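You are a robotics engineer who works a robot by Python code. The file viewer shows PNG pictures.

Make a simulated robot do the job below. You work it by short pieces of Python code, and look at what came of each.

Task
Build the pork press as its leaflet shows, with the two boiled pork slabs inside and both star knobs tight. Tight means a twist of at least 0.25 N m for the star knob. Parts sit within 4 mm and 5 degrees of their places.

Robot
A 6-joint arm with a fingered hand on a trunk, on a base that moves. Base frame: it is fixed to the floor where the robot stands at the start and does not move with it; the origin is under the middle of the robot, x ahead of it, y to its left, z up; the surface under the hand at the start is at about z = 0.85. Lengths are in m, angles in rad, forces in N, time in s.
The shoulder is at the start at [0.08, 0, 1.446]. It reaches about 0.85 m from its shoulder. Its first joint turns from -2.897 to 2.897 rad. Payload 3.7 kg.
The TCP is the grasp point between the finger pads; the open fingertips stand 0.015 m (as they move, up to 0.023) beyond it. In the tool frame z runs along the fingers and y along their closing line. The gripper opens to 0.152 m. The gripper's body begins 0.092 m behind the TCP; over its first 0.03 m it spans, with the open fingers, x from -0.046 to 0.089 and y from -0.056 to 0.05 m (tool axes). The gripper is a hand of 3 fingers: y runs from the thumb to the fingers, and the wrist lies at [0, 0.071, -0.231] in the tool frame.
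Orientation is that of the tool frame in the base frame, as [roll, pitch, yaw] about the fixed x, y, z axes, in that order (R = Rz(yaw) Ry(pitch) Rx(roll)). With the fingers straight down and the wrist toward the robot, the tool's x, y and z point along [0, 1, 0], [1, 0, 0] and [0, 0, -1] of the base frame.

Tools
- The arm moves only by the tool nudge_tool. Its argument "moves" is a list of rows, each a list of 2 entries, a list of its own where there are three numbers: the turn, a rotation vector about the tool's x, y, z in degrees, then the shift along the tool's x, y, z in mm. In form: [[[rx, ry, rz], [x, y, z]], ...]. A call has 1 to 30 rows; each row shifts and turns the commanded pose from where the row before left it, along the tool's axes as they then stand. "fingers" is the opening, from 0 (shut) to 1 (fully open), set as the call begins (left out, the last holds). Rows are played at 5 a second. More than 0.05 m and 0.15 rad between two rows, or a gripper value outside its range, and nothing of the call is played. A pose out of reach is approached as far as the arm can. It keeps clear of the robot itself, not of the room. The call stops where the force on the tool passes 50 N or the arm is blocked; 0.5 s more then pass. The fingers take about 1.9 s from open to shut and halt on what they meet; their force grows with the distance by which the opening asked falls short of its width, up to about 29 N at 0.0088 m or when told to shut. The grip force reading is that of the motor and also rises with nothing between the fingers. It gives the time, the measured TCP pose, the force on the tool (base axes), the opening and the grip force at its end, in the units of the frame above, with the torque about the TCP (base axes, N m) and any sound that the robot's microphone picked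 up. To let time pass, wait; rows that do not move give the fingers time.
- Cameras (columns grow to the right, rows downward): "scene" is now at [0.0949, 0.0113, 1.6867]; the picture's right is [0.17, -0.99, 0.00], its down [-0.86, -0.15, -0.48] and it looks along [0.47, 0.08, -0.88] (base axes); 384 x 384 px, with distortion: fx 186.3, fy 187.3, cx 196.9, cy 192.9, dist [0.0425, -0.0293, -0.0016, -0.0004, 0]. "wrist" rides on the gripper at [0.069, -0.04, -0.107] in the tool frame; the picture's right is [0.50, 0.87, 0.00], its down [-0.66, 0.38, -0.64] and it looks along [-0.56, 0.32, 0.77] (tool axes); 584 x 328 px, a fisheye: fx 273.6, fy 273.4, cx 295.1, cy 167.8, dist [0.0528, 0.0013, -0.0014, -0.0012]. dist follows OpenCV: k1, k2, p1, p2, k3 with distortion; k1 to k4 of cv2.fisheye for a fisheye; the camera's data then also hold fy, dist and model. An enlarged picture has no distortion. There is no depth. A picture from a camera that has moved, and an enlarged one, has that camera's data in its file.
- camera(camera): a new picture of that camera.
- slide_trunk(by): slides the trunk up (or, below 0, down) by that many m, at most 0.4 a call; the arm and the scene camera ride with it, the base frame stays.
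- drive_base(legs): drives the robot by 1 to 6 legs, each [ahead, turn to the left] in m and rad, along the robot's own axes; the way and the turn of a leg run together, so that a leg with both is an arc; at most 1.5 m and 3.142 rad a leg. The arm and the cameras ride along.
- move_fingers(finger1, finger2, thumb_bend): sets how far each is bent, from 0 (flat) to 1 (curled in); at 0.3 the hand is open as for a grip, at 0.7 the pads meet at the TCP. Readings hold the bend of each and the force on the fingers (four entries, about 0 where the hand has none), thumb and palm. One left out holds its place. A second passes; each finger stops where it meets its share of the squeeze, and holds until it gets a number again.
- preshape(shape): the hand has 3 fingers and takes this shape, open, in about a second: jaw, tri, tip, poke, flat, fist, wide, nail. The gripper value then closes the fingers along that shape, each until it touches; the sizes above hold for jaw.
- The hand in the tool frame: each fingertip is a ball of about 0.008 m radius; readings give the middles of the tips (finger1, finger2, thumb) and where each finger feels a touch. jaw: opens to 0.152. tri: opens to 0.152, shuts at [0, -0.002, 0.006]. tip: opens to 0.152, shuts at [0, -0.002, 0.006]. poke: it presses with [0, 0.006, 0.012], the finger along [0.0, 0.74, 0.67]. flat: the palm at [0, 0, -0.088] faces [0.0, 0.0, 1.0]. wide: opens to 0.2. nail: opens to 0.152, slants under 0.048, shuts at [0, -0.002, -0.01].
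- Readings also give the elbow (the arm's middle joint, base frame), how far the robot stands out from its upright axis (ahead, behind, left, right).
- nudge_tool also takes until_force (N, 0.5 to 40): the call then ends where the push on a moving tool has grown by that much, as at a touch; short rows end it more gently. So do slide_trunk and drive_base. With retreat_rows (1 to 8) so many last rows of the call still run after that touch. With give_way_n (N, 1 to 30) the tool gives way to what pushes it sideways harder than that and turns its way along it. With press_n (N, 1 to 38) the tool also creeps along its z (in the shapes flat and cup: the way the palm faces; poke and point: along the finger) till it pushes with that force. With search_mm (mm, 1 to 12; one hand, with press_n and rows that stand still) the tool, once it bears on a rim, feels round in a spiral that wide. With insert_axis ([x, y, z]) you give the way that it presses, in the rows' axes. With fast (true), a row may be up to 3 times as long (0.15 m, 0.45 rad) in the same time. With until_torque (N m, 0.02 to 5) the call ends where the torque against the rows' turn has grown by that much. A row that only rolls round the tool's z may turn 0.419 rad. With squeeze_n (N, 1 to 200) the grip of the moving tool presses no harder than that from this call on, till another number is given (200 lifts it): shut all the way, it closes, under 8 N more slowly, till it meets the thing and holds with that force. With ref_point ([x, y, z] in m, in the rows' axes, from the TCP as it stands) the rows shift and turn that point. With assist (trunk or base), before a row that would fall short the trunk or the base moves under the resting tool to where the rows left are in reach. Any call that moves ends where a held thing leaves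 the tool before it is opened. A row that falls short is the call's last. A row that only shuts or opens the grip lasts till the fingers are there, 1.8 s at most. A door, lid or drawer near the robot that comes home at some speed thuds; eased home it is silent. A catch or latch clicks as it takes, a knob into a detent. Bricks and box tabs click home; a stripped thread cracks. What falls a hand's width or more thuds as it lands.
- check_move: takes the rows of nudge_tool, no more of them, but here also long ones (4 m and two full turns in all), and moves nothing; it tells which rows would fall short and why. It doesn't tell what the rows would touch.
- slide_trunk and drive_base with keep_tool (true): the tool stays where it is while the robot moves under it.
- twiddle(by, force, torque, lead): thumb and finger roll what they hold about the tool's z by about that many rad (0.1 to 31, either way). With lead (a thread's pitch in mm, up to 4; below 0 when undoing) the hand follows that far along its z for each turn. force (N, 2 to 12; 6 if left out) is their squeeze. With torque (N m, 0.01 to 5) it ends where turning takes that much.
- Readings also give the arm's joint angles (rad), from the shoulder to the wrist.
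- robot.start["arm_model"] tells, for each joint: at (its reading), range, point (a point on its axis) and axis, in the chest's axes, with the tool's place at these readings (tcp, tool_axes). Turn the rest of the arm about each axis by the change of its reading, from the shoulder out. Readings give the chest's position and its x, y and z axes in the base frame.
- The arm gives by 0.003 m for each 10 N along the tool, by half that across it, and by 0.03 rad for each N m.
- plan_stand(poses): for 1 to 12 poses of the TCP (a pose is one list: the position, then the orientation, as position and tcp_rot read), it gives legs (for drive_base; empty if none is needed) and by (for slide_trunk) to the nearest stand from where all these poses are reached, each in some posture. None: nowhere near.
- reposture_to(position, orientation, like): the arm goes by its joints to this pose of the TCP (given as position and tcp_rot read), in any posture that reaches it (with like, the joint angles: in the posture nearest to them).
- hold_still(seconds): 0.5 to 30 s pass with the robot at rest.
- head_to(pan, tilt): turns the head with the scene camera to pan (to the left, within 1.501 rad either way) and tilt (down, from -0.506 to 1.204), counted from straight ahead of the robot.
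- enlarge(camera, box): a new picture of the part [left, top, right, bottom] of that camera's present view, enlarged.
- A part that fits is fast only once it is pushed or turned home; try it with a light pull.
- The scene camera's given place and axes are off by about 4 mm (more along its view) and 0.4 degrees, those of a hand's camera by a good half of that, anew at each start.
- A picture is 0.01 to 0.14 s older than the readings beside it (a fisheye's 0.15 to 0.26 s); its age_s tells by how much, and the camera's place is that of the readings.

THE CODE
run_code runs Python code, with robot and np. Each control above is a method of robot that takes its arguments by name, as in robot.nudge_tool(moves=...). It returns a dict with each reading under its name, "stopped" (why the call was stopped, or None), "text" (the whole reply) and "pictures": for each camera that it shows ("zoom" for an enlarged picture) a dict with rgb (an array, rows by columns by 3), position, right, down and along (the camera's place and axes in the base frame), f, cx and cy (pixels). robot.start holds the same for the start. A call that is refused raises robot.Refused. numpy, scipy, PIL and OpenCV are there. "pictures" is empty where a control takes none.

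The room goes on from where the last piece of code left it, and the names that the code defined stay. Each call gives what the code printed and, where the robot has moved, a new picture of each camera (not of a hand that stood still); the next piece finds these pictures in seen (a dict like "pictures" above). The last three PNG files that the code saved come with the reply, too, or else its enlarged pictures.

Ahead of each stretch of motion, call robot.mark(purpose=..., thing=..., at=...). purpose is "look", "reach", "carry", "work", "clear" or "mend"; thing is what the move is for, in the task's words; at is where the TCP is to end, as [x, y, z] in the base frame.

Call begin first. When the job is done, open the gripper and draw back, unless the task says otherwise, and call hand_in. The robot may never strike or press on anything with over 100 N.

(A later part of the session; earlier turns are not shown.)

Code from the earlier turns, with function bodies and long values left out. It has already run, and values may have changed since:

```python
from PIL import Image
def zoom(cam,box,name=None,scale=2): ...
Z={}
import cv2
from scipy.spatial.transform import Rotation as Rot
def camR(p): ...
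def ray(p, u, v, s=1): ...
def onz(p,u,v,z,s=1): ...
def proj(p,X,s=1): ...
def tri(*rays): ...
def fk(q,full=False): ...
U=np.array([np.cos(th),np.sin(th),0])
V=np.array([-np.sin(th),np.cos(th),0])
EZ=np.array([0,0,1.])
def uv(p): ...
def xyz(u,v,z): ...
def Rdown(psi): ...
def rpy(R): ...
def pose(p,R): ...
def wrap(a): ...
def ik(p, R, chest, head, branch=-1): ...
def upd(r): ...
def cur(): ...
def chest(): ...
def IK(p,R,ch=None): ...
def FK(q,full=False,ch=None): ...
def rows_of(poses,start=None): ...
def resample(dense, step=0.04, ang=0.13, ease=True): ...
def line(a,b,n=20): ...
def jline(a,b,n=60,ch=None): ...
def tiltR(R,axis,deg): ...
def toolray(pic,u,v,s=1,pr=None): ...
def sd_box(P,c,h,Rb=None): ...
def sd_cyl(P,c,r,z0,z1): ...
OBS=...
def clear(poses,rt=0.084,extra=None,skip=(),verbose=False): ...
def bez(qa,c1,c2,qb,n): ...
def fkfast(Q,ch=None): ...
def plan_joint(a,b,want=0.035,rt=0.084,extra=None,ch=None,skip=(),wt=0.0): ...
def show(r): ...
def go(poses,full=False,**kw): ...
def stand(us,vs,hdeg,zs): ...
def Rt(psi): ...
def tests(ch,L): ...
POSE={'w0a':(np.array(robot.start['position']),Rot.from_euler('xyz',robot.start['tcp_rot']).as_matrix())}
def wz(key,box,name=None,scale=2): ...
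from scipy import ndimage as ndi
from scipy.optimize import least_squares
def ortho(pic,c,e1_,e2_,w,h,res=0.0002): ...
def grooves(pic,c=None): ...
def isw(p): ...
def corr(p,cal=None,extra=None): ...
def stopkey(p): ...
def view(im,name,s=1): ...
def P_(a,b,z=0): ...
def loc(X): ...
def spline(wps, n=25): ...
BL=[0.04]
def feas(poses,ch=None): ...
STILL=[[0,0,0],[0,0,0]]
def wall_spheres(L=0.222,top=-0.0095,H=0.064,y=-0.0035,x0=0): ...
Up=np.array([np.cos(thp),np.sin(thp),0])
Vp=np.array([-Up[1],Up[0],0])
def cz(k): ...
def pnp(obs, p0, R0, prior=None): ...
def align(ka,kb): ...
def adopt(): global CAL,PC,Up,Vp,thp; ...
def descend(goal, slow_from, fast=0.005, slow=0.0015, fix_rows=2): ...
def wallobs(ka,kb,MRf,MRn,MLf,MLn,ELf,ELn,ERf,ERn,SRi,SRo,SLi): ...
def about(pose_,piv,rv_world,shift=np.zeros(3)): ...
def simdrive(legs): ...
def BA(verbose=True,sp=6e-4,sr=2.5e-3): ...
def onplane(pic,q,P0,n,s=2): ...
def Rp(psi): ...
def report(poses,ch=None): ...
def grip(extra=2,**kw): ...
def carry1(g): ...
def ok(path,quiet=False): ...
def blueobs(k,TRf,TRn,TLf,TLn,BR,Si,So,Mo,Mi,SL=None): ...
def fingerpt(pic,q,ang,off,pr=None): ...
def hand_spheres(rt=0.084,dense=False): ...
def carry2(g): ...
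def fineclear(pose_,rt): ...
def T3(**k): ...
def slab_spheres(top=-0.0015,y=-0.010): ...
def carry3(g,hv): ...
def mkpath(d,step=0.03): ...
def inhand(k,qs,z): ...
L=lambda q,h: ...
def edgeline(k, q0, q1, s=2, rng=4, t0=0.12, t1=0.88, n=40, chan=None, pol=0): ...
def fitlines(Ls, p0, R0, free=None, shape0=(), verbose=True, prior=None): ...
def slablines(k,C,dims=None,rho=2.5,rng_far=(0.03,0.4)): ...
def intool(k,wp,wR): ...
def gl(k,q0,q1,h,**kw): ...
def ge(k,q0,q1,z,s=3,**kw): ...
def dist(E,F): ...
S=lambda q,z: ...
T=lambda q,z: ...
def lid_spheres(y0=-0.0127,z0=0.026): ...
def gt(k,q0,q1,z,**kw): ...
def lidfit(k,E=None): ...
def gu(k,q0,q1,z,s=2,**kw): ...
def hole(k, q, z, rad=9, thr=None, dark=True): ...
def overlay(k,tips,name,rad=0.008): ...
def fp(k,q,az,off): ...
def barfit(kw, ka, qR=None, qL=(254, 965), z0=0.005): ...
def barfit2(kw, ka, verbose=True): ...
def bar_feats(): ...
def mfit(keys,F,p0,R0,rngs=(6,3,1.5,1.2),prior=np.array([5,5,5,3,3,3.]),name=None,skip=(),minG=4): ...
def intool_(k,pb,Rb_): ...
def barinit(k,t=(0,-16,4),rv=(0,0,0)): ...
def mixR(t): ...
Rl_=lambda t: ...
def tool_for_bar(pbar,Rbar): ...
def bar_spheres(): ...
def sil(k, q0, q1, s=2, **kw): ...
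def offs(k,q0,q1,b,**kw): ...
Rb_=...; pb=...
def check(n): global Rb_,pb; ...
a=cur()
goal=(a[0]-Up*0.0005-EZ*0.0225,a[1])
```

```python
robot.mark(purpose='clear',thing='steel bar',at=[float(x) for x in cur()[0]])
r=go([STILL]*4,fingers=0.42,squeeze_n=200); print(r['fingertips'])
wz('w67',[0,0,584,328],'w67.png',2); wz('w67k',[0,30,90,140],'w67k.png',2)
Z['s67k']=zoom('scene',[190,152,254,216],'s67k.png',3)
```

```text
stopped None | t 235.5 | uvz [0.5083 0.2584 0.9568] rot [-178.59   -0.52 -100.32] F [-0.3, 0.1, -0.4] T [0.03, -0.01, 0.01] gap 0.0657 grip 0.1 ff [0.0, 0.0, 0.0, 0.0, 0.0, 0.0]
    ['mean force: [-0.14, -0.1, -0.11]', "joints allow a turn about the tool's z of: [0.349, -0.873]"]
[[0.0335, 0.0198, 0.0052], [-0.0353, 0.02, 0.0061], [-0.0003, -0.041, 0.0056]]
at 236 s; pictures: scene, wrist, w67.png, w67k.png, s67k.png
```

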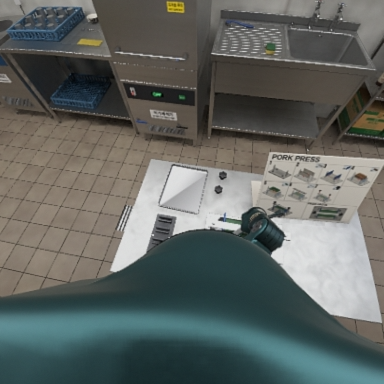

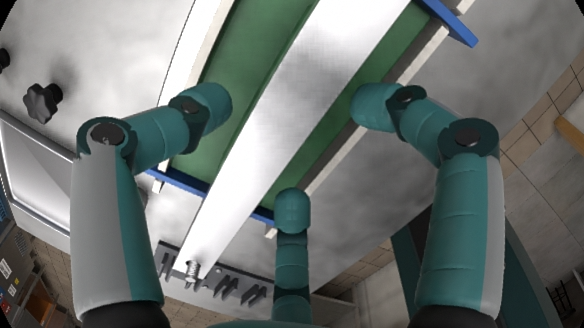

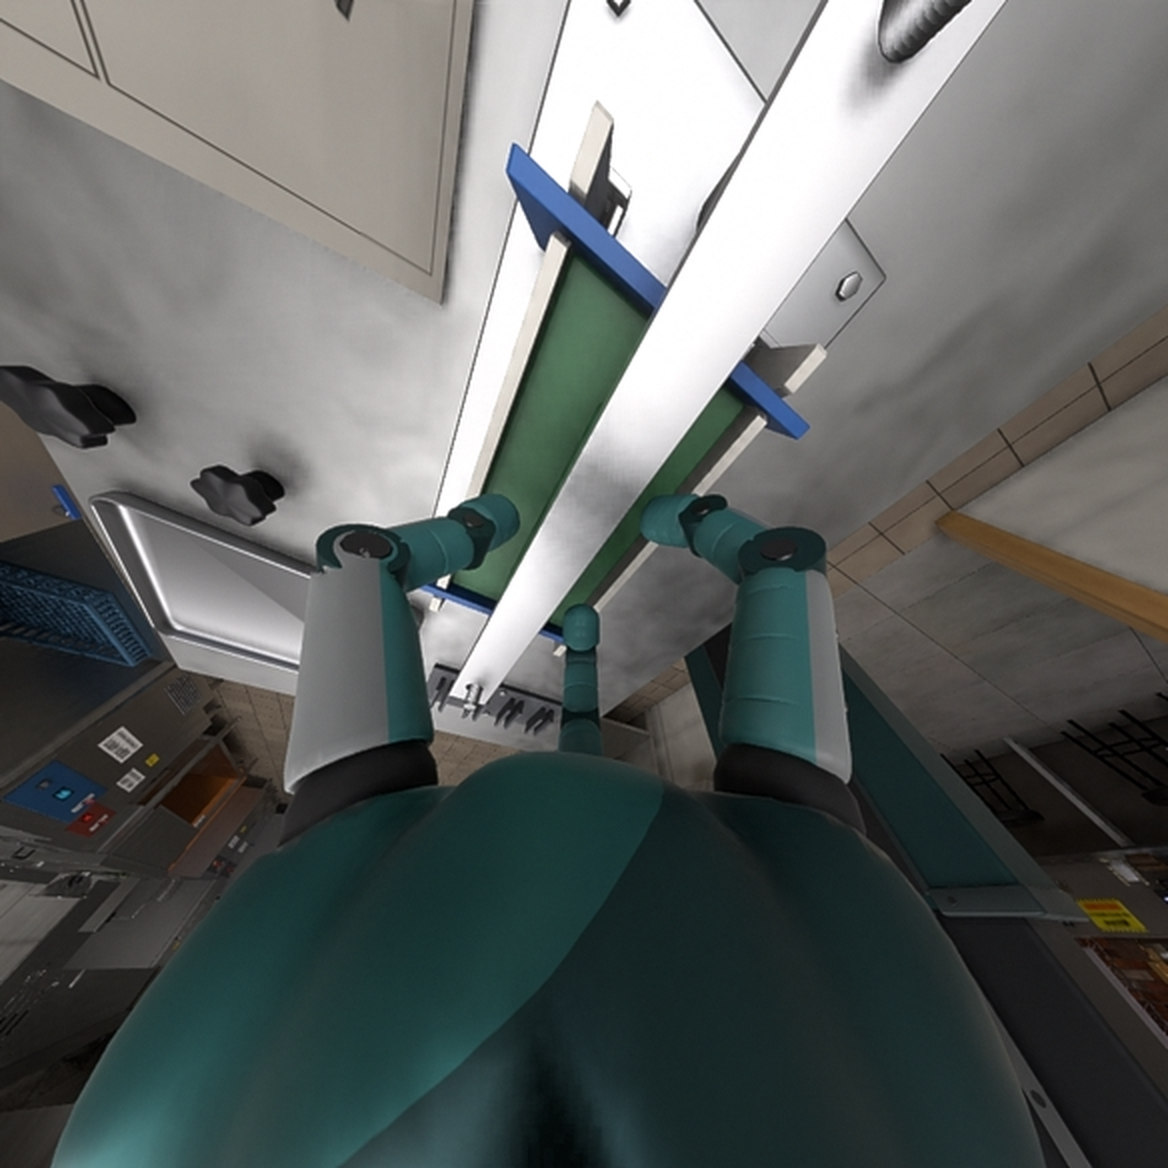

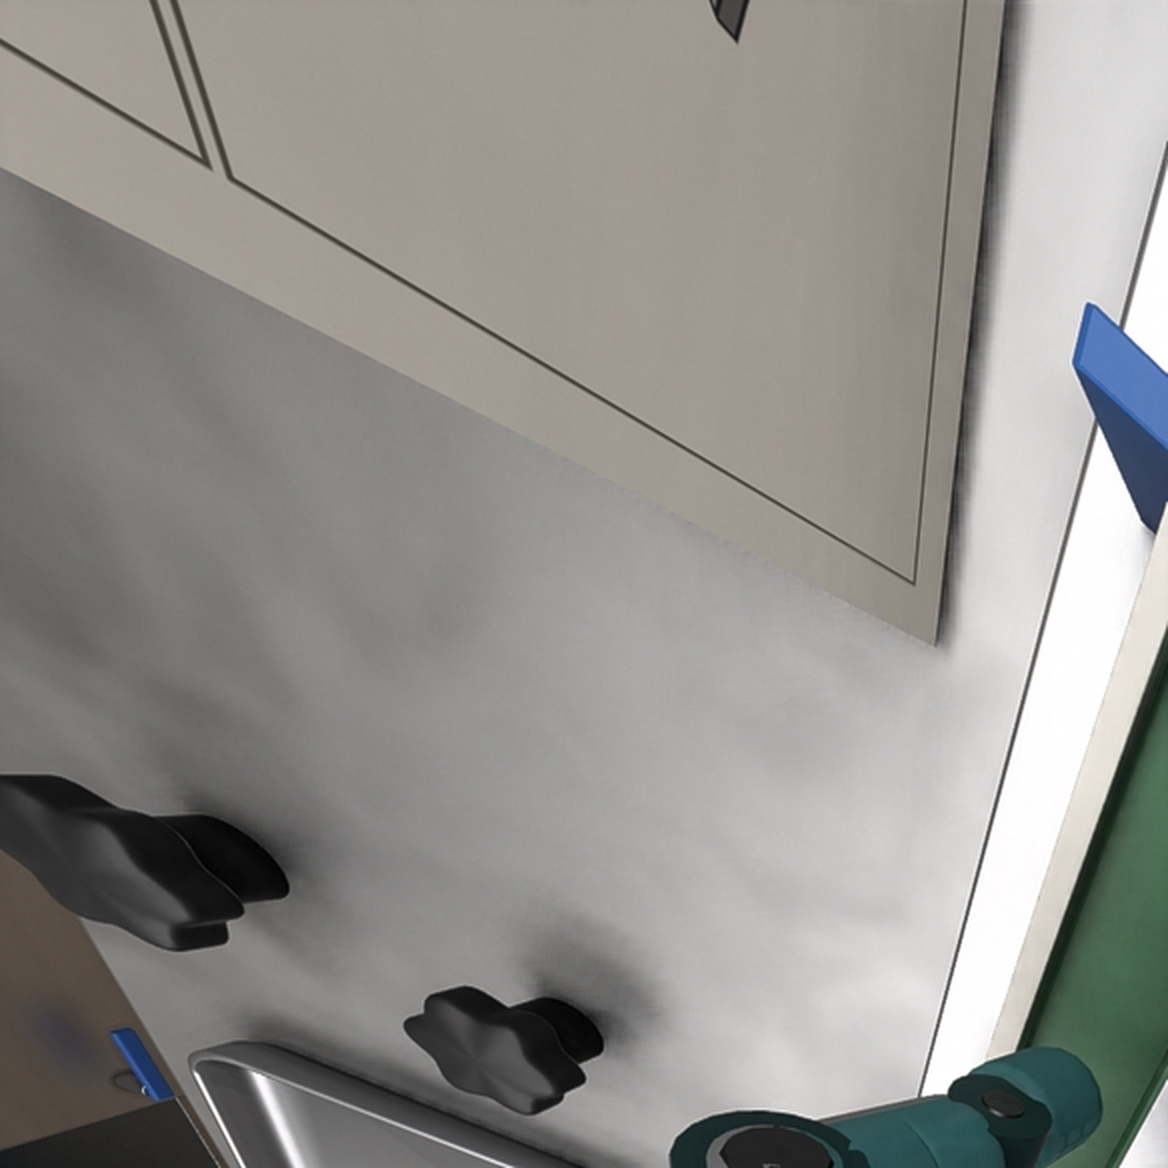

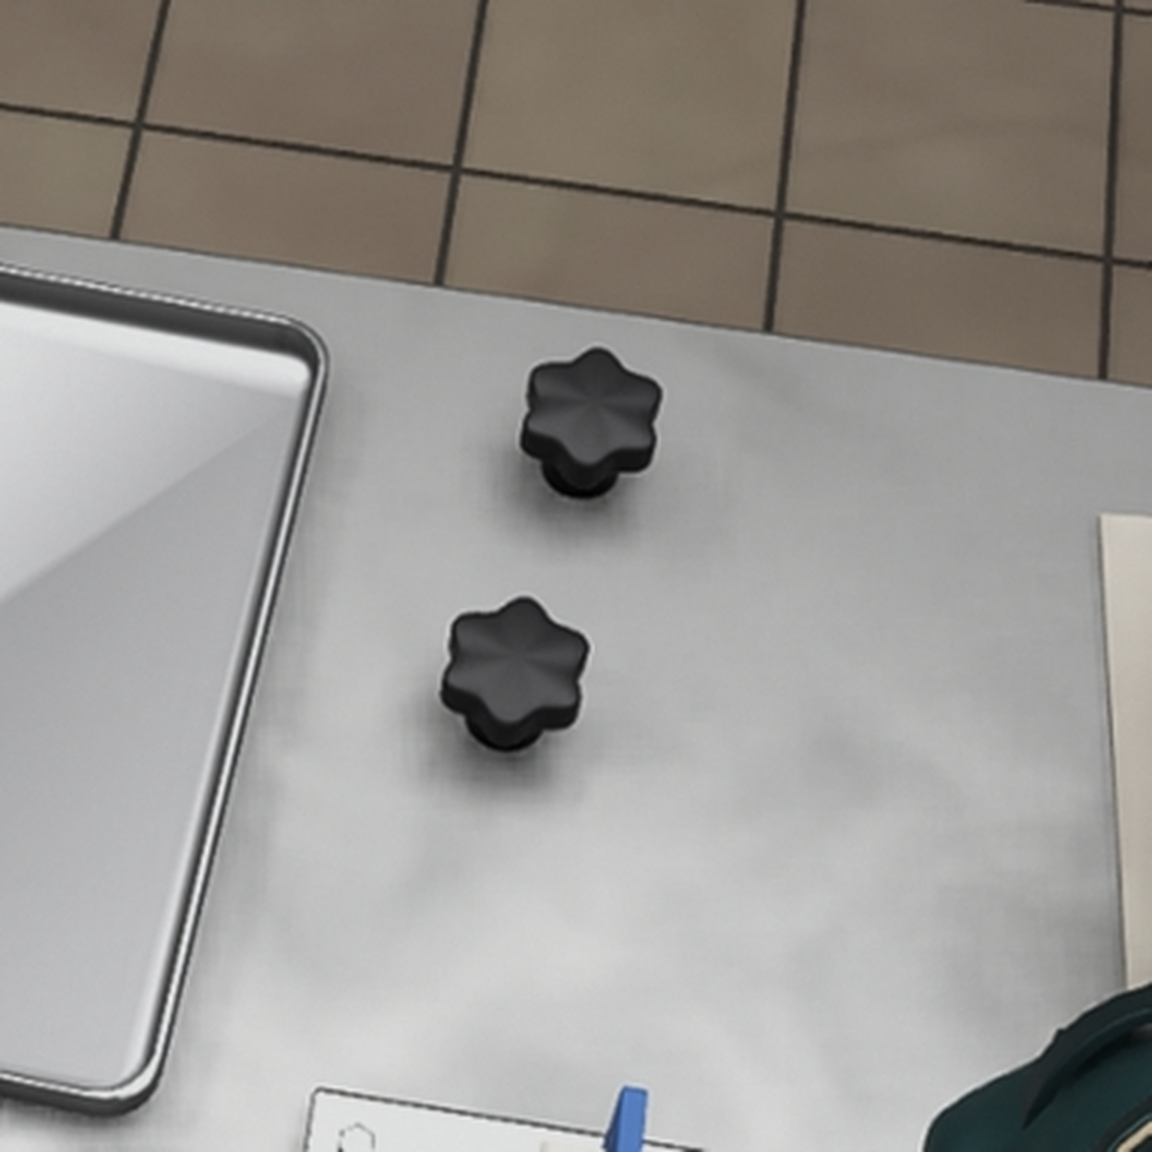

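```python
def blob(k,X,thr=None,rad=0.034):
    c=cz(k); g=ndi.gaussian_filter(Z[k]['rgb'].astype(float).mean(2),0.6); q=proj(c,X)[0]
    rr=int(rad*c['f']/np.linalg.norm(X-c['position'])*1.9)+3
    x0,y0=max(0,int(q[0])-rr),max(0,int(q[1])-rr); sub=g[y0:int(q[1])+rr,x0:int(q[0])+rr]
    up=cv2.resize(sub,None,fx=4,fy=4,interpolation=cv2.INTER_CUBIC)
    thr=thr or 0.5*(np.percentile(up,5)+np.percentile(up,60))+5
    lab,n=ndi.label(ndi.binary_fill_holes(up<thr)); l=lab[int((q[1]-y0)*4),int((q[0]-x0)*4)]
    cs,_=cv2.findContours((lab==l).astype(np.uint8),cv2.RETR_EXTERNAL,cv2.CHAIN_APPROX_NONE); P=max(cs,key=len)[:,0].astype(float)
    P=P[(P[:,0]>1)&(P[:,1]>1)&(P[:,0]<up.shape[1]-2)&(P[:,1]<up.shape[0]-2)]
    P=P[np.linspace(0,len(P)-1,70).astype(int)]; P=(P+0.5)/4-0.5+[x0,y0]
    return c['position'],np.array([ray(c,*p_)[1] for p_ in P]),P
def ksdf(P,phi,sh):
    R0,A,z1,z2,Rh,rd=sh
    rho=np.hypot(P[...,0],P[...,1]); t=np.arctan2(P[...,1],P[...,0])
    dr=rho-(R0+A*np.cos(6*(t-phi)))+rd; dz=np.maximum(z1-P[...,2],P[...,2]-z2)+rd
    star=np.hypot(np.maximum(dr,0),np.maximum(dz,0))+np.minimum(np.maximum(dr,dz),0)-rd
    hub=np.maximum(rho-Rh,np.maximum(-P[...,2],P[...,2]-z1-1))
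    return np.minimum(star,hub)
def kres(B,c,Rk,phi,sh):
    o,D,_=B; o=Rk.T@(o-c)*1000; D=D@Rk; zz=np.linspace(-3,40,173); t=(zz[None]-o[2])/D[:,2:3]
    return ksdf(o+t[...,None]*D[:,None],phi,sh).min(1)
RT=np.c_[U,V,EZ]
K0=[xyz(0.7253,0.3847,0.852),xyz(0.8116,0.3731,0.852)]
obsK=[(i,k,blob(k,K0[i]+EZ*0.028)) for i in (0,1) for k in ['s67k','s46k','s3pork','s2pork']]+[(0,k,blob(k,K0[0]+EZ*0.028)) for k in ['w67k','w63']]
ks=['s46k','s3pork','s2pork','w67k','w63']
def res(x):
    out=[]
    for i,k,B in obsK:
        off=np.r_[x[12+2*ks.index(k):14+2*ks.index(k)],0] if k in ks else np.zeros(3)
        out.append(kres(B,K0[i]+RT@(np.r_[x[3*i:3*i+2],0]+off)/1000,RT,x[3*i+2],x[6:12]))
    return np.r_[np.concatenate(out),x[12:]*0.3]
s=least_squares(res,np.r_[0,0,0,0,0,0,20.5,2,20,32,11,2,np.zeros(10)],loss='soft_l1',f_scale=0.3,diff_step=None,x_scale=1)
print(s.x.round(2),np.degrees(s.x[[2,5]]),np.median(np.abs(s.fun)))
KSH=s.x[6:12]; KC=[K0[i]+RT@np.r_[s.x[3*i:3*i+2],0]/1000 for i in (0,1)]; KPH=s.x[[2,5]]; print([uv(k) for k in KC])
```

```text
[-0.96  0.62 -0.03 -2.03  0.3  -0.01 18.84  1.91 22.18 31.51 16.76 -0.54 -0.17  0.25 -0.28 -0.24  1.13 -0.79  1.12 -2.1   0.69 -1.29] [-1.7824 -0.4021] 0.3036002897229668
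[array([0.7243, 0.3853, 0.852 ]), array([0.8096, 0.3734, 0.852 ])]
at 236 s; pictures: none, as the robot has not moved
```

```python
def blob2(k,X,rad=0.034,f=0.35):
    c=cz(k); g=ndi.gaussian_filter(Z[k]['rgb'].astype(float).mean(2),0.6); q=proj(c,X)[0]
    rr=int(rad*c['f']/np.linalg.norm(X-c['position'])*1.9)+3
    sub=g[max(0,int(q[1])-rr):int(q[1])+rr,max(0,int(q[0])-rr):int(q[0])+rr]
    top=g[int(q[1]),int(q[0])]; bg=np.percentile(sub,60)
    return blob(k,X,thr=top+f*(bg-top) ,rad=rad)
obsK=[(i,k,blob2(k,K0[i]+EZ*0.03,f=0.3)) for i in (0,1) for k in ['s67k','s46k','s3pork','s2pork']]+[(0,k,blob2(k,K0[0]+EZ*0.03,f=0.12)) for k in ['w67k','w63']]
s=least_squares(res,np.r_[-1,0.6,0,-2,0.3,0,19,2,20,32,11,2,np.zeros(10)],loss='cauchy',f_scale=0.3)
print(s.x.round(2),np.degrees(s.x[[2,5]]),np.median(np.abs(s.fun)))
KSH=s.x[6:12]; KC=[K0[i]+RT@np.r_[s.x[3*i:3*i+2],0]/1000 for i in (0,1)]; KPH=s.x[[2,5]]; print([uv(k) for k in KC])
tiles=[]
for i,k,B in [obsK[0],obsK[3],obsK[4],obsK[8]]:
    P=B[2]; x0,y0=(P.min(0)-8).astype(int); n=int((P.max(0)-P.min(0)).max()+16); sc=500/n
    im=np.array(Image.fromarray((255*(Z[k]['rgb']/255.)**0.6).astype(np.uint8)).crop((x0,y0,x0+n,y0+n)).resize((500,500),Image.BICUBIC))
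    for q in P: cv2.circle(im,(int((q[0]+0.5-x0)*sc),int((q[1]+0.5-y0)*sc)),2,(255,0,0),-1)
    off=np.r_[s.x[12+2*ks.index(k):14+2*ks.index(k)],0] if k in ks else np.zeros(3); t=np.linspace(0,6.283,120)
    for z,rr in [(KSH[2],KSH[0]+KSH[1]*np.cos(6*(t-KPH[i]))),(KSH[3],KSH[0]+KSH[1]*np.cos(6*(t-KPH[i]))),(0,KSH[4]+0*t)]:
        Q=proj(cz(k),KC[i]+(np.c_[rr*np.cos(t),rr*np.sin(t),z+0*t]+off)@RT.T/1000); cv2.polylines(im,[((Q+0.5-[x0,y0])*sc).astype(np.int32)],True,(0,255,0),1)
    tiles.append(im)
view(np.concatenate([np.concatenate(tiles[:2],1),np.concatenate(tiles[2:],1)],0),'a.png')
```

```text
[-0.79  0.54 -0.03 -2.01  0.16 -0.01 18.47  2.   21.58 31.75 12.36 -2.42 -0.05  0.21 -0.15 -0.29  1.23 -0.49  0.58 -2.86 -0.35 -2.49] [-1.8456 -0.2969] 0.15982696539855112
[array([0.7245, 0.3852, 0.852 ]), array([0.8096, 0.3733, 0.852 ])]
at 236 s; pictures: a.png
```

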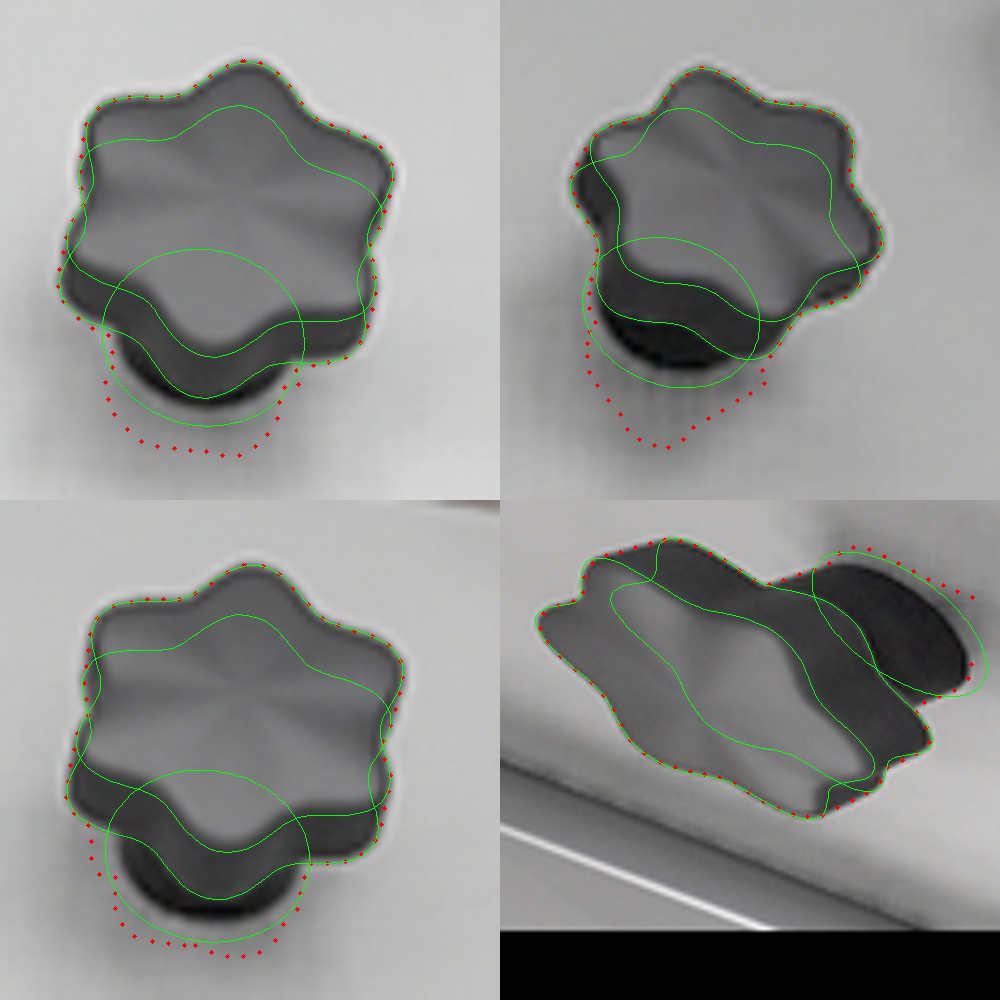

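```python
a=cur(); Rg=Rt(210+np.degrees(KPH[1])); kp=np.r_[KC[1][:2],0.884]+0.001*U
BL[0]=0.05
d=spline([a,(a[0]+np.array([0,0,0.055]),a[1]),(kp+np.array([0,0,0.10])-0.01*U,Rg),(kp+np.array([0,0,0.030]),Rg)])
print(clear(d[10:],rt=0.041))
path=resample(d,0.03,0.1); print(len(path),feas(path),feas([(kp,Rg)]))
if ok(path+[(kp-EZ*0.003,Rg)]):
    robot.mark(purpose='reach',thing='star knob',at=[float(x) for x in kp])
    r=go(rows_of(path)+[STILL]*3)
    wz('w68',[170,30,420,230],'w68.png',2)
```

```text
{'table': (0.0435, 113), 'leaflet': (0.0239, 55), 'postR': (0.0882, 0), 'postL': (0.0692, 44), 'rack': (0.2537, 55), 'clips': (0.0889, 0), 'wallF': (0.0315, 0), 'wallN': (0.0292, 0), 'blueL': (0.0509, 0), 'blueR': (0.0578, 0), 'knobs': (0.0205, 113)}
15 (np.float64(0.19), np.float64(0.0354)) (np.float64(0.704), np.float64(0.0205))
every row is in reach
stopped None | t 239.2 | uvz [0.8108 0.3707 0.9155] rot [-179.79   -0.17  -70.7 ] F [0.4, -0.2, 0.1] T [-0.02, 0.0, 0.0] gap 0.0657 grip 0.1 ff [0.1, 0.0, 0.0, 0.1, 0.0, 0.0]
    ['mean force: [0.1, 0.12, -0.08]', "joints allow a turn about the tool's z of: [0.349, -0.698]"]
at 239 s; pictures: scene, wrist, w68.png
```

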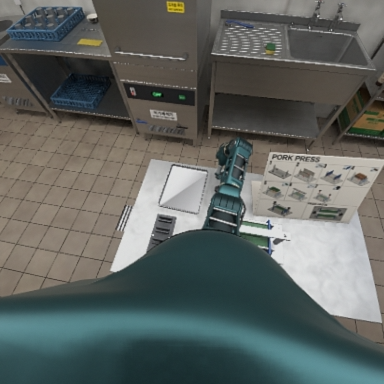

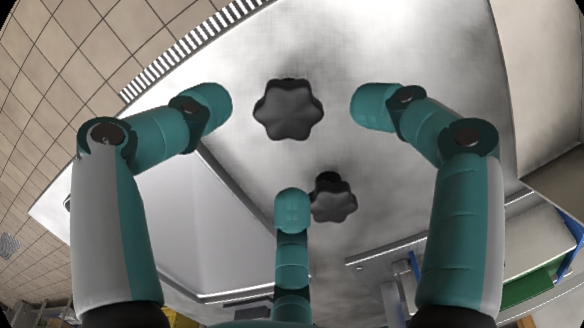

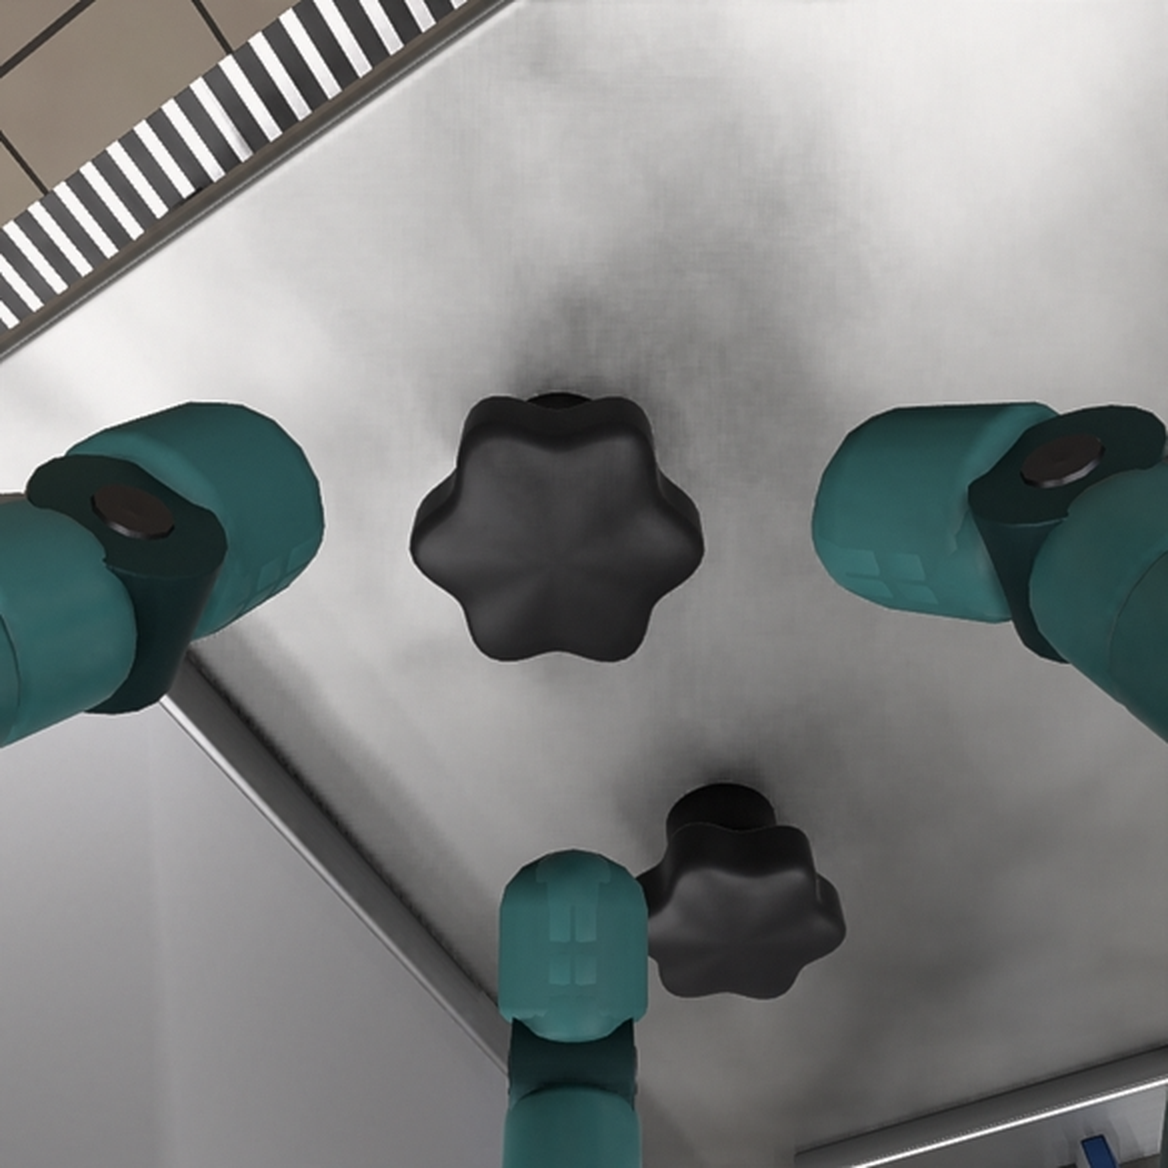

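```python
def contour(k,q,thr,n=120,box=None,excl=None):
    g=ndi.gaussian_filter(Z[k]['rgb'].astype(float).mean(2),0.5); up=cv2.resize(g,None,fx=2,fy=2,interpolation=cv2.INTER_CUBIC)
    rgb=cv2.resize(Z[k]['rgb'].astype(np.float32),None,fx=2,fy=2,interpolation=cv2.INTER_LINEAR); teal=ndi.binary_dilation((rgb[...,1]-rgb[...,0])>12,iterations=2)
    m=(up<thr)&~teal
    if box is not None:
        mm=np.zeros_like(m); mm[box[1]:box[3],box[0]:box[2]]=1; m&=mm
    lab,_=ndi.label(ndi.binary_opening(ndi.binary_fill_holes(m),iterations=2)); l=lab[q[1],q[0]]
    cs,_=cv2.findContours((lab==l).astype(np.uint8),cv2.RETR_EXTERNAL,cv2.CHAIN_APPROX_NONE); P=max(cs,key=len)[:,0]
    P=P[~ndi.binary_dilation(teal,iterations=5)[P[:,1],P[:,0]]]
    if excl is not None: P=P[~excl(P)]
    P=P[np.linspace(0,len(P)-1,n).astype(int)].astype(float); c=cz(k)
    return c['position'],np.array([ray(c,*p_,2)[1] for p_ in P]),P
B2=contour('w68',(557,560),88,excl=lambda P:P[:,1]<440); B1=contour('w68',(745,940),85,excl=lambda P:P[:,1]<860)
dK=KC[0]-KC[1]
def res(x):
    c=KC[1]+RT@x[:3]/1000; sh=np.r_[x[4],x[5],x[6],32,10.3,x[7]]
    return np.r_[kres(B2,c,RT,x[3],sh),kres(B1,c+dK+RT@np.r_[x[9:11],0]/1000,RT,x[8],sh),x[9:11]*3,(x[6]-21)*0.5]
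s=least_squares(res,np.r_[0,0,0,0,18.4,2,21,2,0,0,0],loss='soft_l1',f_scale=0.2); print(s.x.round(2),np.median(np.abs(s.fun)))
p,R=cur(); kc=KC[1]+RT@s.x[:3]/1000; print('knob bottom centre in tool',R.T@(kc-p)*1000,'phi',np.degrees(s.x[3]),'psi',np.degrees(np.arctan2(R[:,1]@V,R[:,1]@U)))
KS=np.r_[s.x[4],s.x[5],s.x[6],32,10.3,s.x[7]]; K1arm=kc+dK+RT@np.r_[s.x[9:11],0]/1000
im=np.array(Image.fromarray(Z['w68']['rgb']).resize((1168,1168),Image.LANCZOS)); t=np.linspace(0,6.283,120)
for B in (B1,B2):
    for q in B[2]: cv2.circle(im,(int(q[0]),int(q[1])),2,(255,0,0),-1)
for cc,ph in ((kc,s.x[3]),(K1arm,s.x[8])):
    for z,rr in [(KS[2]+KS[5],KS[0]+KS[1]*np.cos(6*(t-ph))),(32-KS[5],KS[0]+KS[1]*np.cos(6*(t-ph))),(0,10.3+0*t)]:
        Q=proj(cz('w68'),cc+np.c_[rr*np.cos(t),rr*np.sin(t),z+0*t]@RT.T/1000,2); cv2.polylines(im,[Q.astype(np.int32)],True,(0,255,0),1)
view(im[340:1040,300:1000],'a.png')
```

```text
[ 2.43  0.82 -1.54 -0.01 18.68  2.   18.74  2.64 -0.04  0.01  0.07] 0.059421950384993316
knob bottom centre in tool [-2.5285 -2.5669 65.0374] phi -0.5237621632576814 psi -150.1023743857492
at 239 s; pictures: a.png
```

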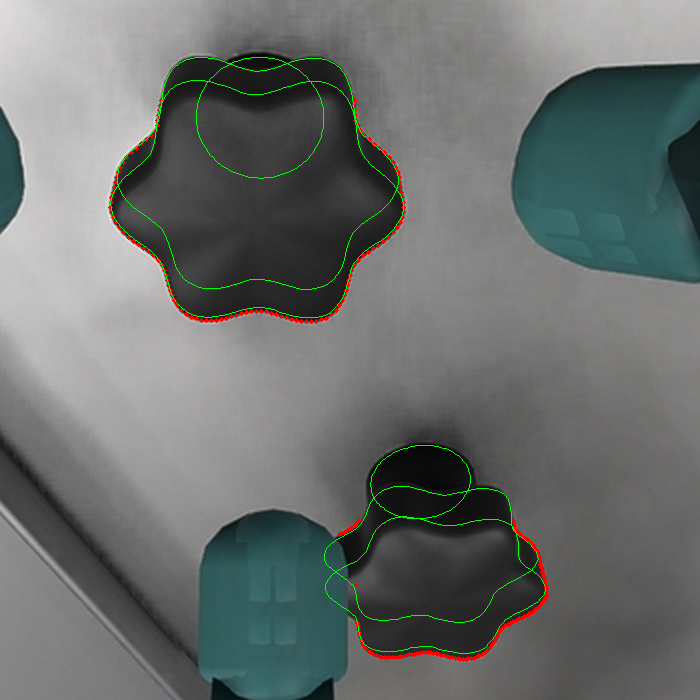

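```python
p,R=cur()
gp=p+R@np.array([-0.0025,-0.0016,0.0335])
path=descend((gp,R),0.890,fast=0.008,slow=0.0035,fix_rows=2); print(len(path))
def knobfit(k,c0,R0,phi,thr=70,q=None,prior=3.0,name=None,excl=None,box=None):
    q=q or tuple(int(x) for x in proj(cz(k),c0+R0@np.array([0,0,0.032]),2)[0])
    B=contour(k,q,thr,excl=excl,box=box)
    def pose(x): return c0+R0@x[:3]/1000,R0@Rot.from_rotvec(np.radians(x[3:6])).as_matrix()
    def res(x): return np.r_[kres(B,*pose(x),phi,KS),x[3:5]/prior*0.3]
    s=least_squares(res,np.zeros(6),loss='cauchy',f_scale=0.6); s=least_squares(res,s.x,loss='cauchy',f_scale=0.15)
    c,Rk=pose(s.x); sd=np.sqrt(np.diag(np.linalg.inv(s.jac.T@s.jac)))*0.15
    p,R=POSE[k]; print('fit',np.median(np.abs(s.fun)).round(2),'sd',sd.round(2),'| bottom in tool',(R.T@(c-p)*1000).round(2),'top',(R.T@(c+Rk[:,2]*0.032-p)*1000).round(2),'axis',np.degrees(R.T@Rk[:,2])[:2].round(2),'dphi',s.x[5].round(1))
    if name:
        im=np.array(Image.fromarray(Z[k]['rgb']).resize((1168,1168),Image.LANCZOS)); t=np.linspace(0,6.283,120)
        for q in B[2]: cv2.circle(im,(int(q[0]),int(q[1])),2,(255,0,0),-1)
        for z,rr in [(KS[2]+KS[5],KS[0]+KS[1]*np.cos(6*(t-phi))),(32-KS[5],KS[0]+KS[1]*np.cos(6*(t-phi))),(0,10.5+0*t)]:
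            Q=proj(cz(k),c+np.c_[rr*np.cos(t),rr*np.sin(t),z+0*t]@Rk.T/1000,2); cv2.polylines(im,[Q.astype(np.int32)],True,(0,255,0),1)
        view(im,name)
    return c,Rk
if ok(path):
    r=go(rows_of(path)+[STILL])
    r=go([STILL]*2,fingers=0.0,squeeze_n=14); print(r['fingertips'])
    r=go([STILL]*4); print(r['fingertips'])
    wz('w69',[210,55,380,215],'w69.png',2)
    c_,Rk=knobfit('w69',kc,RT,-0.009,thr=75,name='a.png')
```

```text
6
every row is in reach
stopped None | t 240.7 | uvz [0.8108 0.3744 0.8825] rot [-179.91   -0.17  -70.7 ] F [-0.7, 0.2, 0.0] T [-0.03, 0.03, -0.03] gap 0.0657 grip 0.0 ff [0.1, 0.1, 0.0, 0.0, 0.0, 0.0]
    ["joints allow a turn about the tool's z of: [0.349, -0.349]"]
stopped None | t 242.6 | uvz [0.8108 0.3744 0.8824] rot [-179.79   -0.17  -70.7 ] F [0.5, 0.9, -0.3] T [0.0, -0.02, 0.03] gap 0.0346 grip 9.8 ff [10.1, 7.5, 0.1, 0.1, 10.1, 0.0]
    ['mean force: [0.0, 0.2, 0.13]', 'touch: [[0.0189, 0.0115, 0.0062], [-0.0167, 0.0104, 0.006], [0.0022, -0.0193, 0.0054]]', "joints allow a turn about the tool's z of: [0.349, -0.349]"]
[[0.0241, 0.0139, 0.0062], [-0.0221, 0.012, 0.0049], [-0.0003, -0.0246, 0.0059]]
stopped None | t 243.9 | uvz [0.8108 0.3744 0.8825] rot [-179.79   -0.17  -70.7 ] F [-0.1, 0.8, -0.5] T [-0.01, 0.03, 0.04] gap 0.0346 grip 9.8 ff [10.5, 7.4, 0.0, 0.0, 10.2, 0.1]
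    ['mean force: [-0.15, -0.05, -0.02]', 'touch: [[0.0191, 0.0109, 0.0061], [-0.0163, 0.0114, 0.0063], [0.0024, -0.0192, 0.0054]]', "joints allow a turn about the tool's z of: [0.349, -0.349]"]
[[0.0241, 0.0139, 0.0062], [-0.0222, 0.0134, 0.0053], [-0.0003, -0.0246, 0.0059]]
fit 0.3 sd [0.17 0.22 0.24 0.49 0.27 0.29] | bottom in tool [ 5.86 -0.86 27.49] top [ 1.12 -1.41 -4.16] axis [-8.48 -0.98] dphi 0.0
at 244 s; pictures: scene, wrist, w69.png, a.png
```

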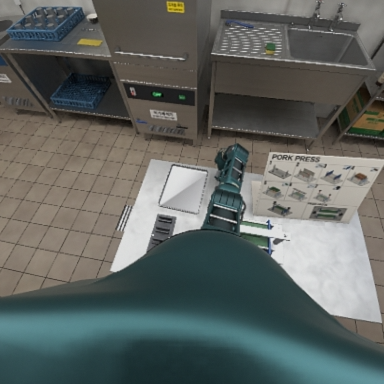

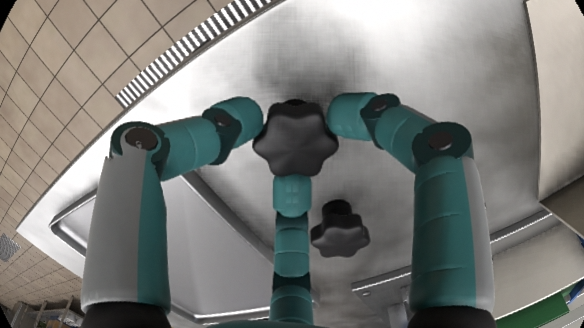

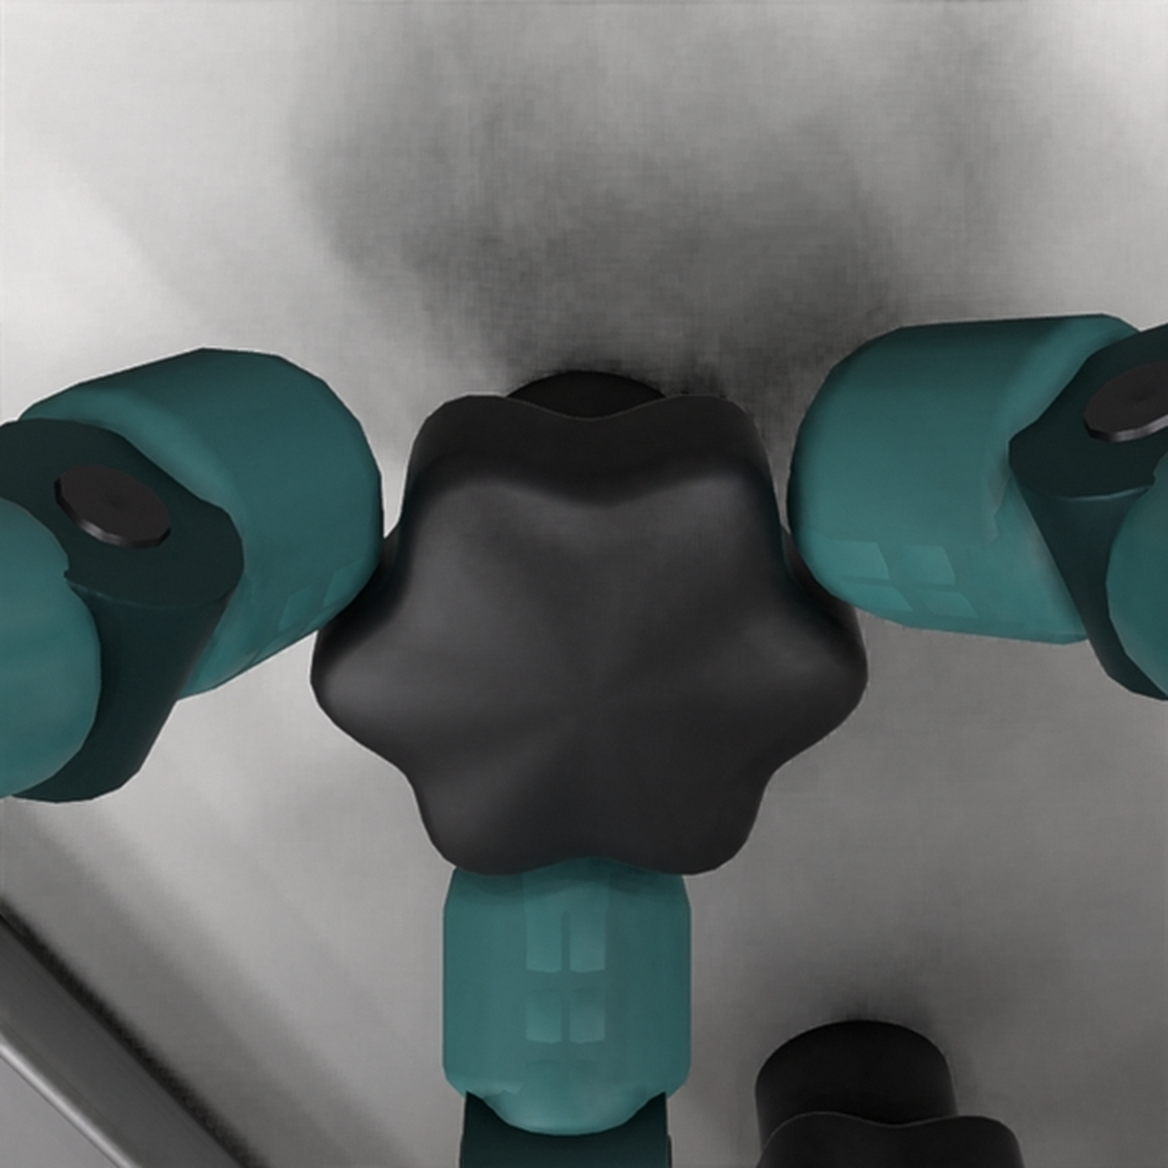

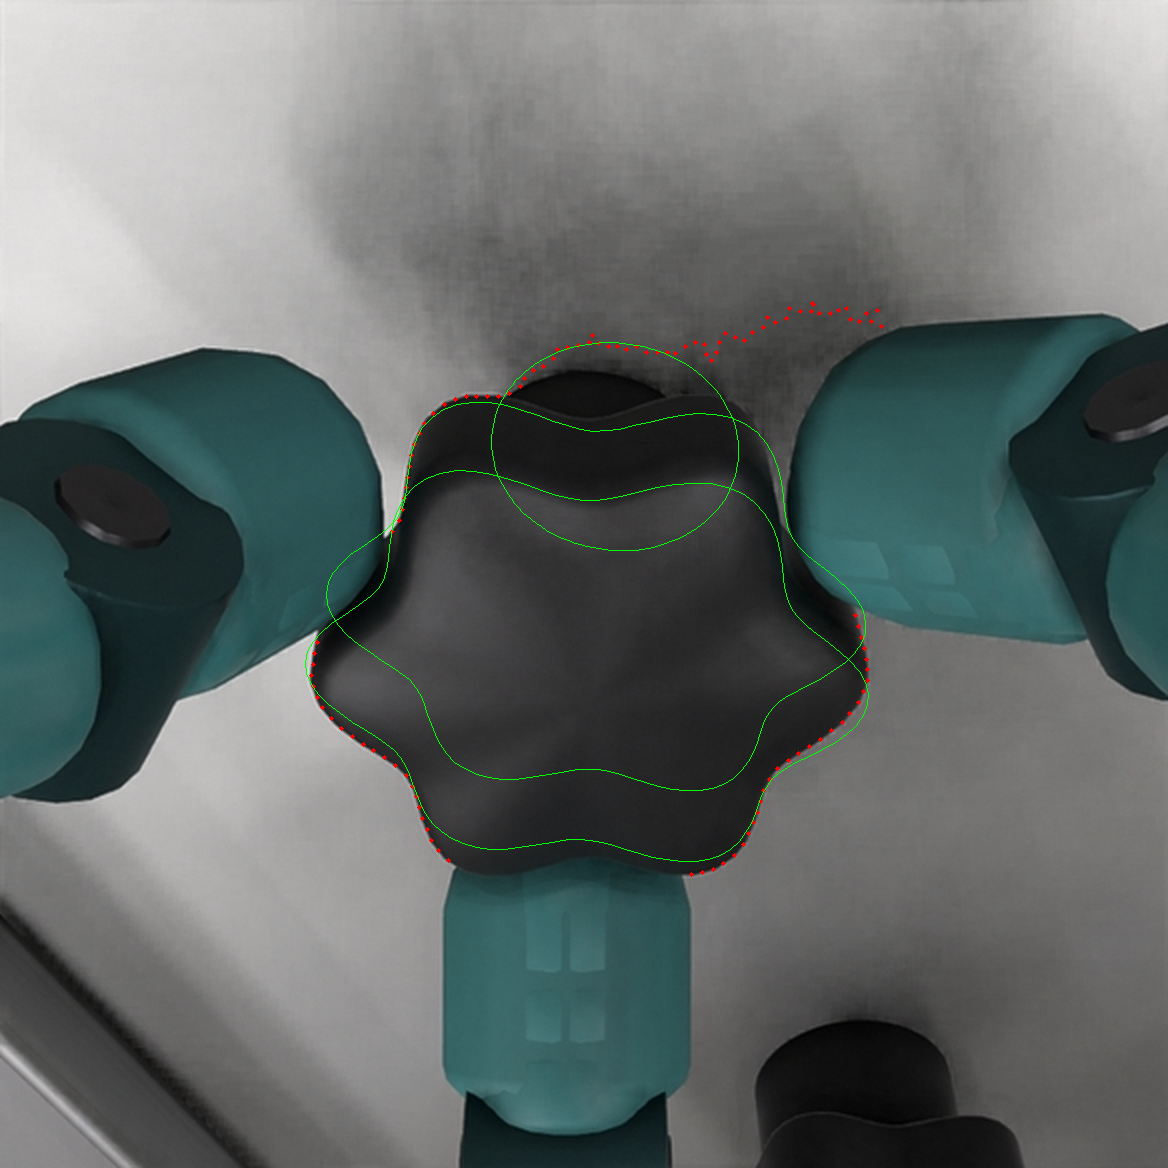

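```python
robot.mark(purpose='carry',thing='star knob',at=[float(x) for x in P_(0,-0.1375,0.140)])
r=upd(robot.slide_trunk(by=0.055)); show(r); print(r['trunk travel left (down, up)'])
def boxsdf(c,h):
    return lambda P:(lambda q:np.linalg.norm(np.maximum(q,0),axis=1)+np.minimum(q.max(1),0))(np.abs((P-c)@np.c_[Up,Vp,EZ])-h)
OBS['bar']=boxsdf(P_(0,0,0.0915),np.array([0.014,0.158,0.006]))
KSP=np.array([[0.0015,0,0.021,0.011],[0.0015,0,0.005,0.021]])
a=cur(); Rk_=Rp(180); tk=np.array([0.0015,0.0,0.0315])
hv=(P_(0,-0.1375,0.1105+0.008)-Rk_@tk,Rk_)
BL[0]=0.08
wps=[a,(xyz(0.77,0.372,1.01),a[1]),(xyz(0.56,0.30,1.05),Rt(195)),(hv[0]+EZ*0.035,Rk_),hv]
d=spline(wps); print(clear(d,rt=0.028,extra=KSP))
path=resample(d,0.03,0.1); print(len(path),feas(path)); ok(path)
```

```text
stopped None | t 245.2 | uvz [0.8117 0.3744 0.9361] rot [-179.79   -0.17  -70.7 ] F [-0.6, -0.4, -1.1] T [0.0, 0.0, -0.02] gap 0.0353 grip 9.6 ff [11.0, 7.6, 0.1, 0.0, 10.5, 0.0]
[-0.834, 0.006]
{'table': (0.0491, 0), 'leaflet': (0.0469, 61), 'postR': (0.007, 172), 'postL': (0.0944, 81), 'rack': (0.268, 61), 'clips': (0.105, 172), 'wallF': (0.0729, 172), 'wallN': (0.0729, 172), 'blueL': (0.0893, 77), 'blueR': (0.0672, 172), 'knobs': (0.0191, 0), 'bar': (0.0205, 172)}
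18 (np.float64(0.262), np.float64(0.0308))
every row is in reach
at 245 s; pictures: scene, wrist
```

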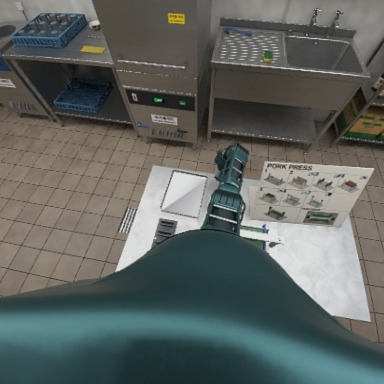

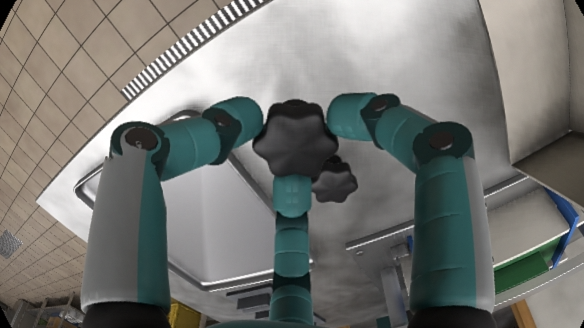

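```python
r=go(rows_of(path)+[STILL]*4); print(loc(cur()[0]))
wz('w70',[200,20,390,215],'w70.png',2); wz('w70w',[100,0,500,260],'w70w.png',2)
Z['s70']=zoom('scene',[250,210,314,274],'s70.png',3)
```

```text
stopped None | t 250.1 | uvz [0.5196 0.1185 1.0128] rot [-179.91   -0.23 -100.61] F [-0.5, -0.2, -0.5] T [-0.02, -0.01, -0.01] gap 0.0342 grip 9.6 ff [11.9, 6.3, 0.1, 0.0, 11.1, 0.1]
    ['mean force: [0.03, -0.15, -0.46]', 'touch: [[0.0185, 0.0117, 0.0065], [-0.0162, 0.0113, 0.0055], [0.0027, -0.0192, 0.0061]]', "joints allow a turn about the tool's z of: [0.524, -0.698]"]
[   0.9068 -135.5889  151.7837]
at 250 s; pictures: scene, wrist, w70.png, w70w.png, s70.png
```

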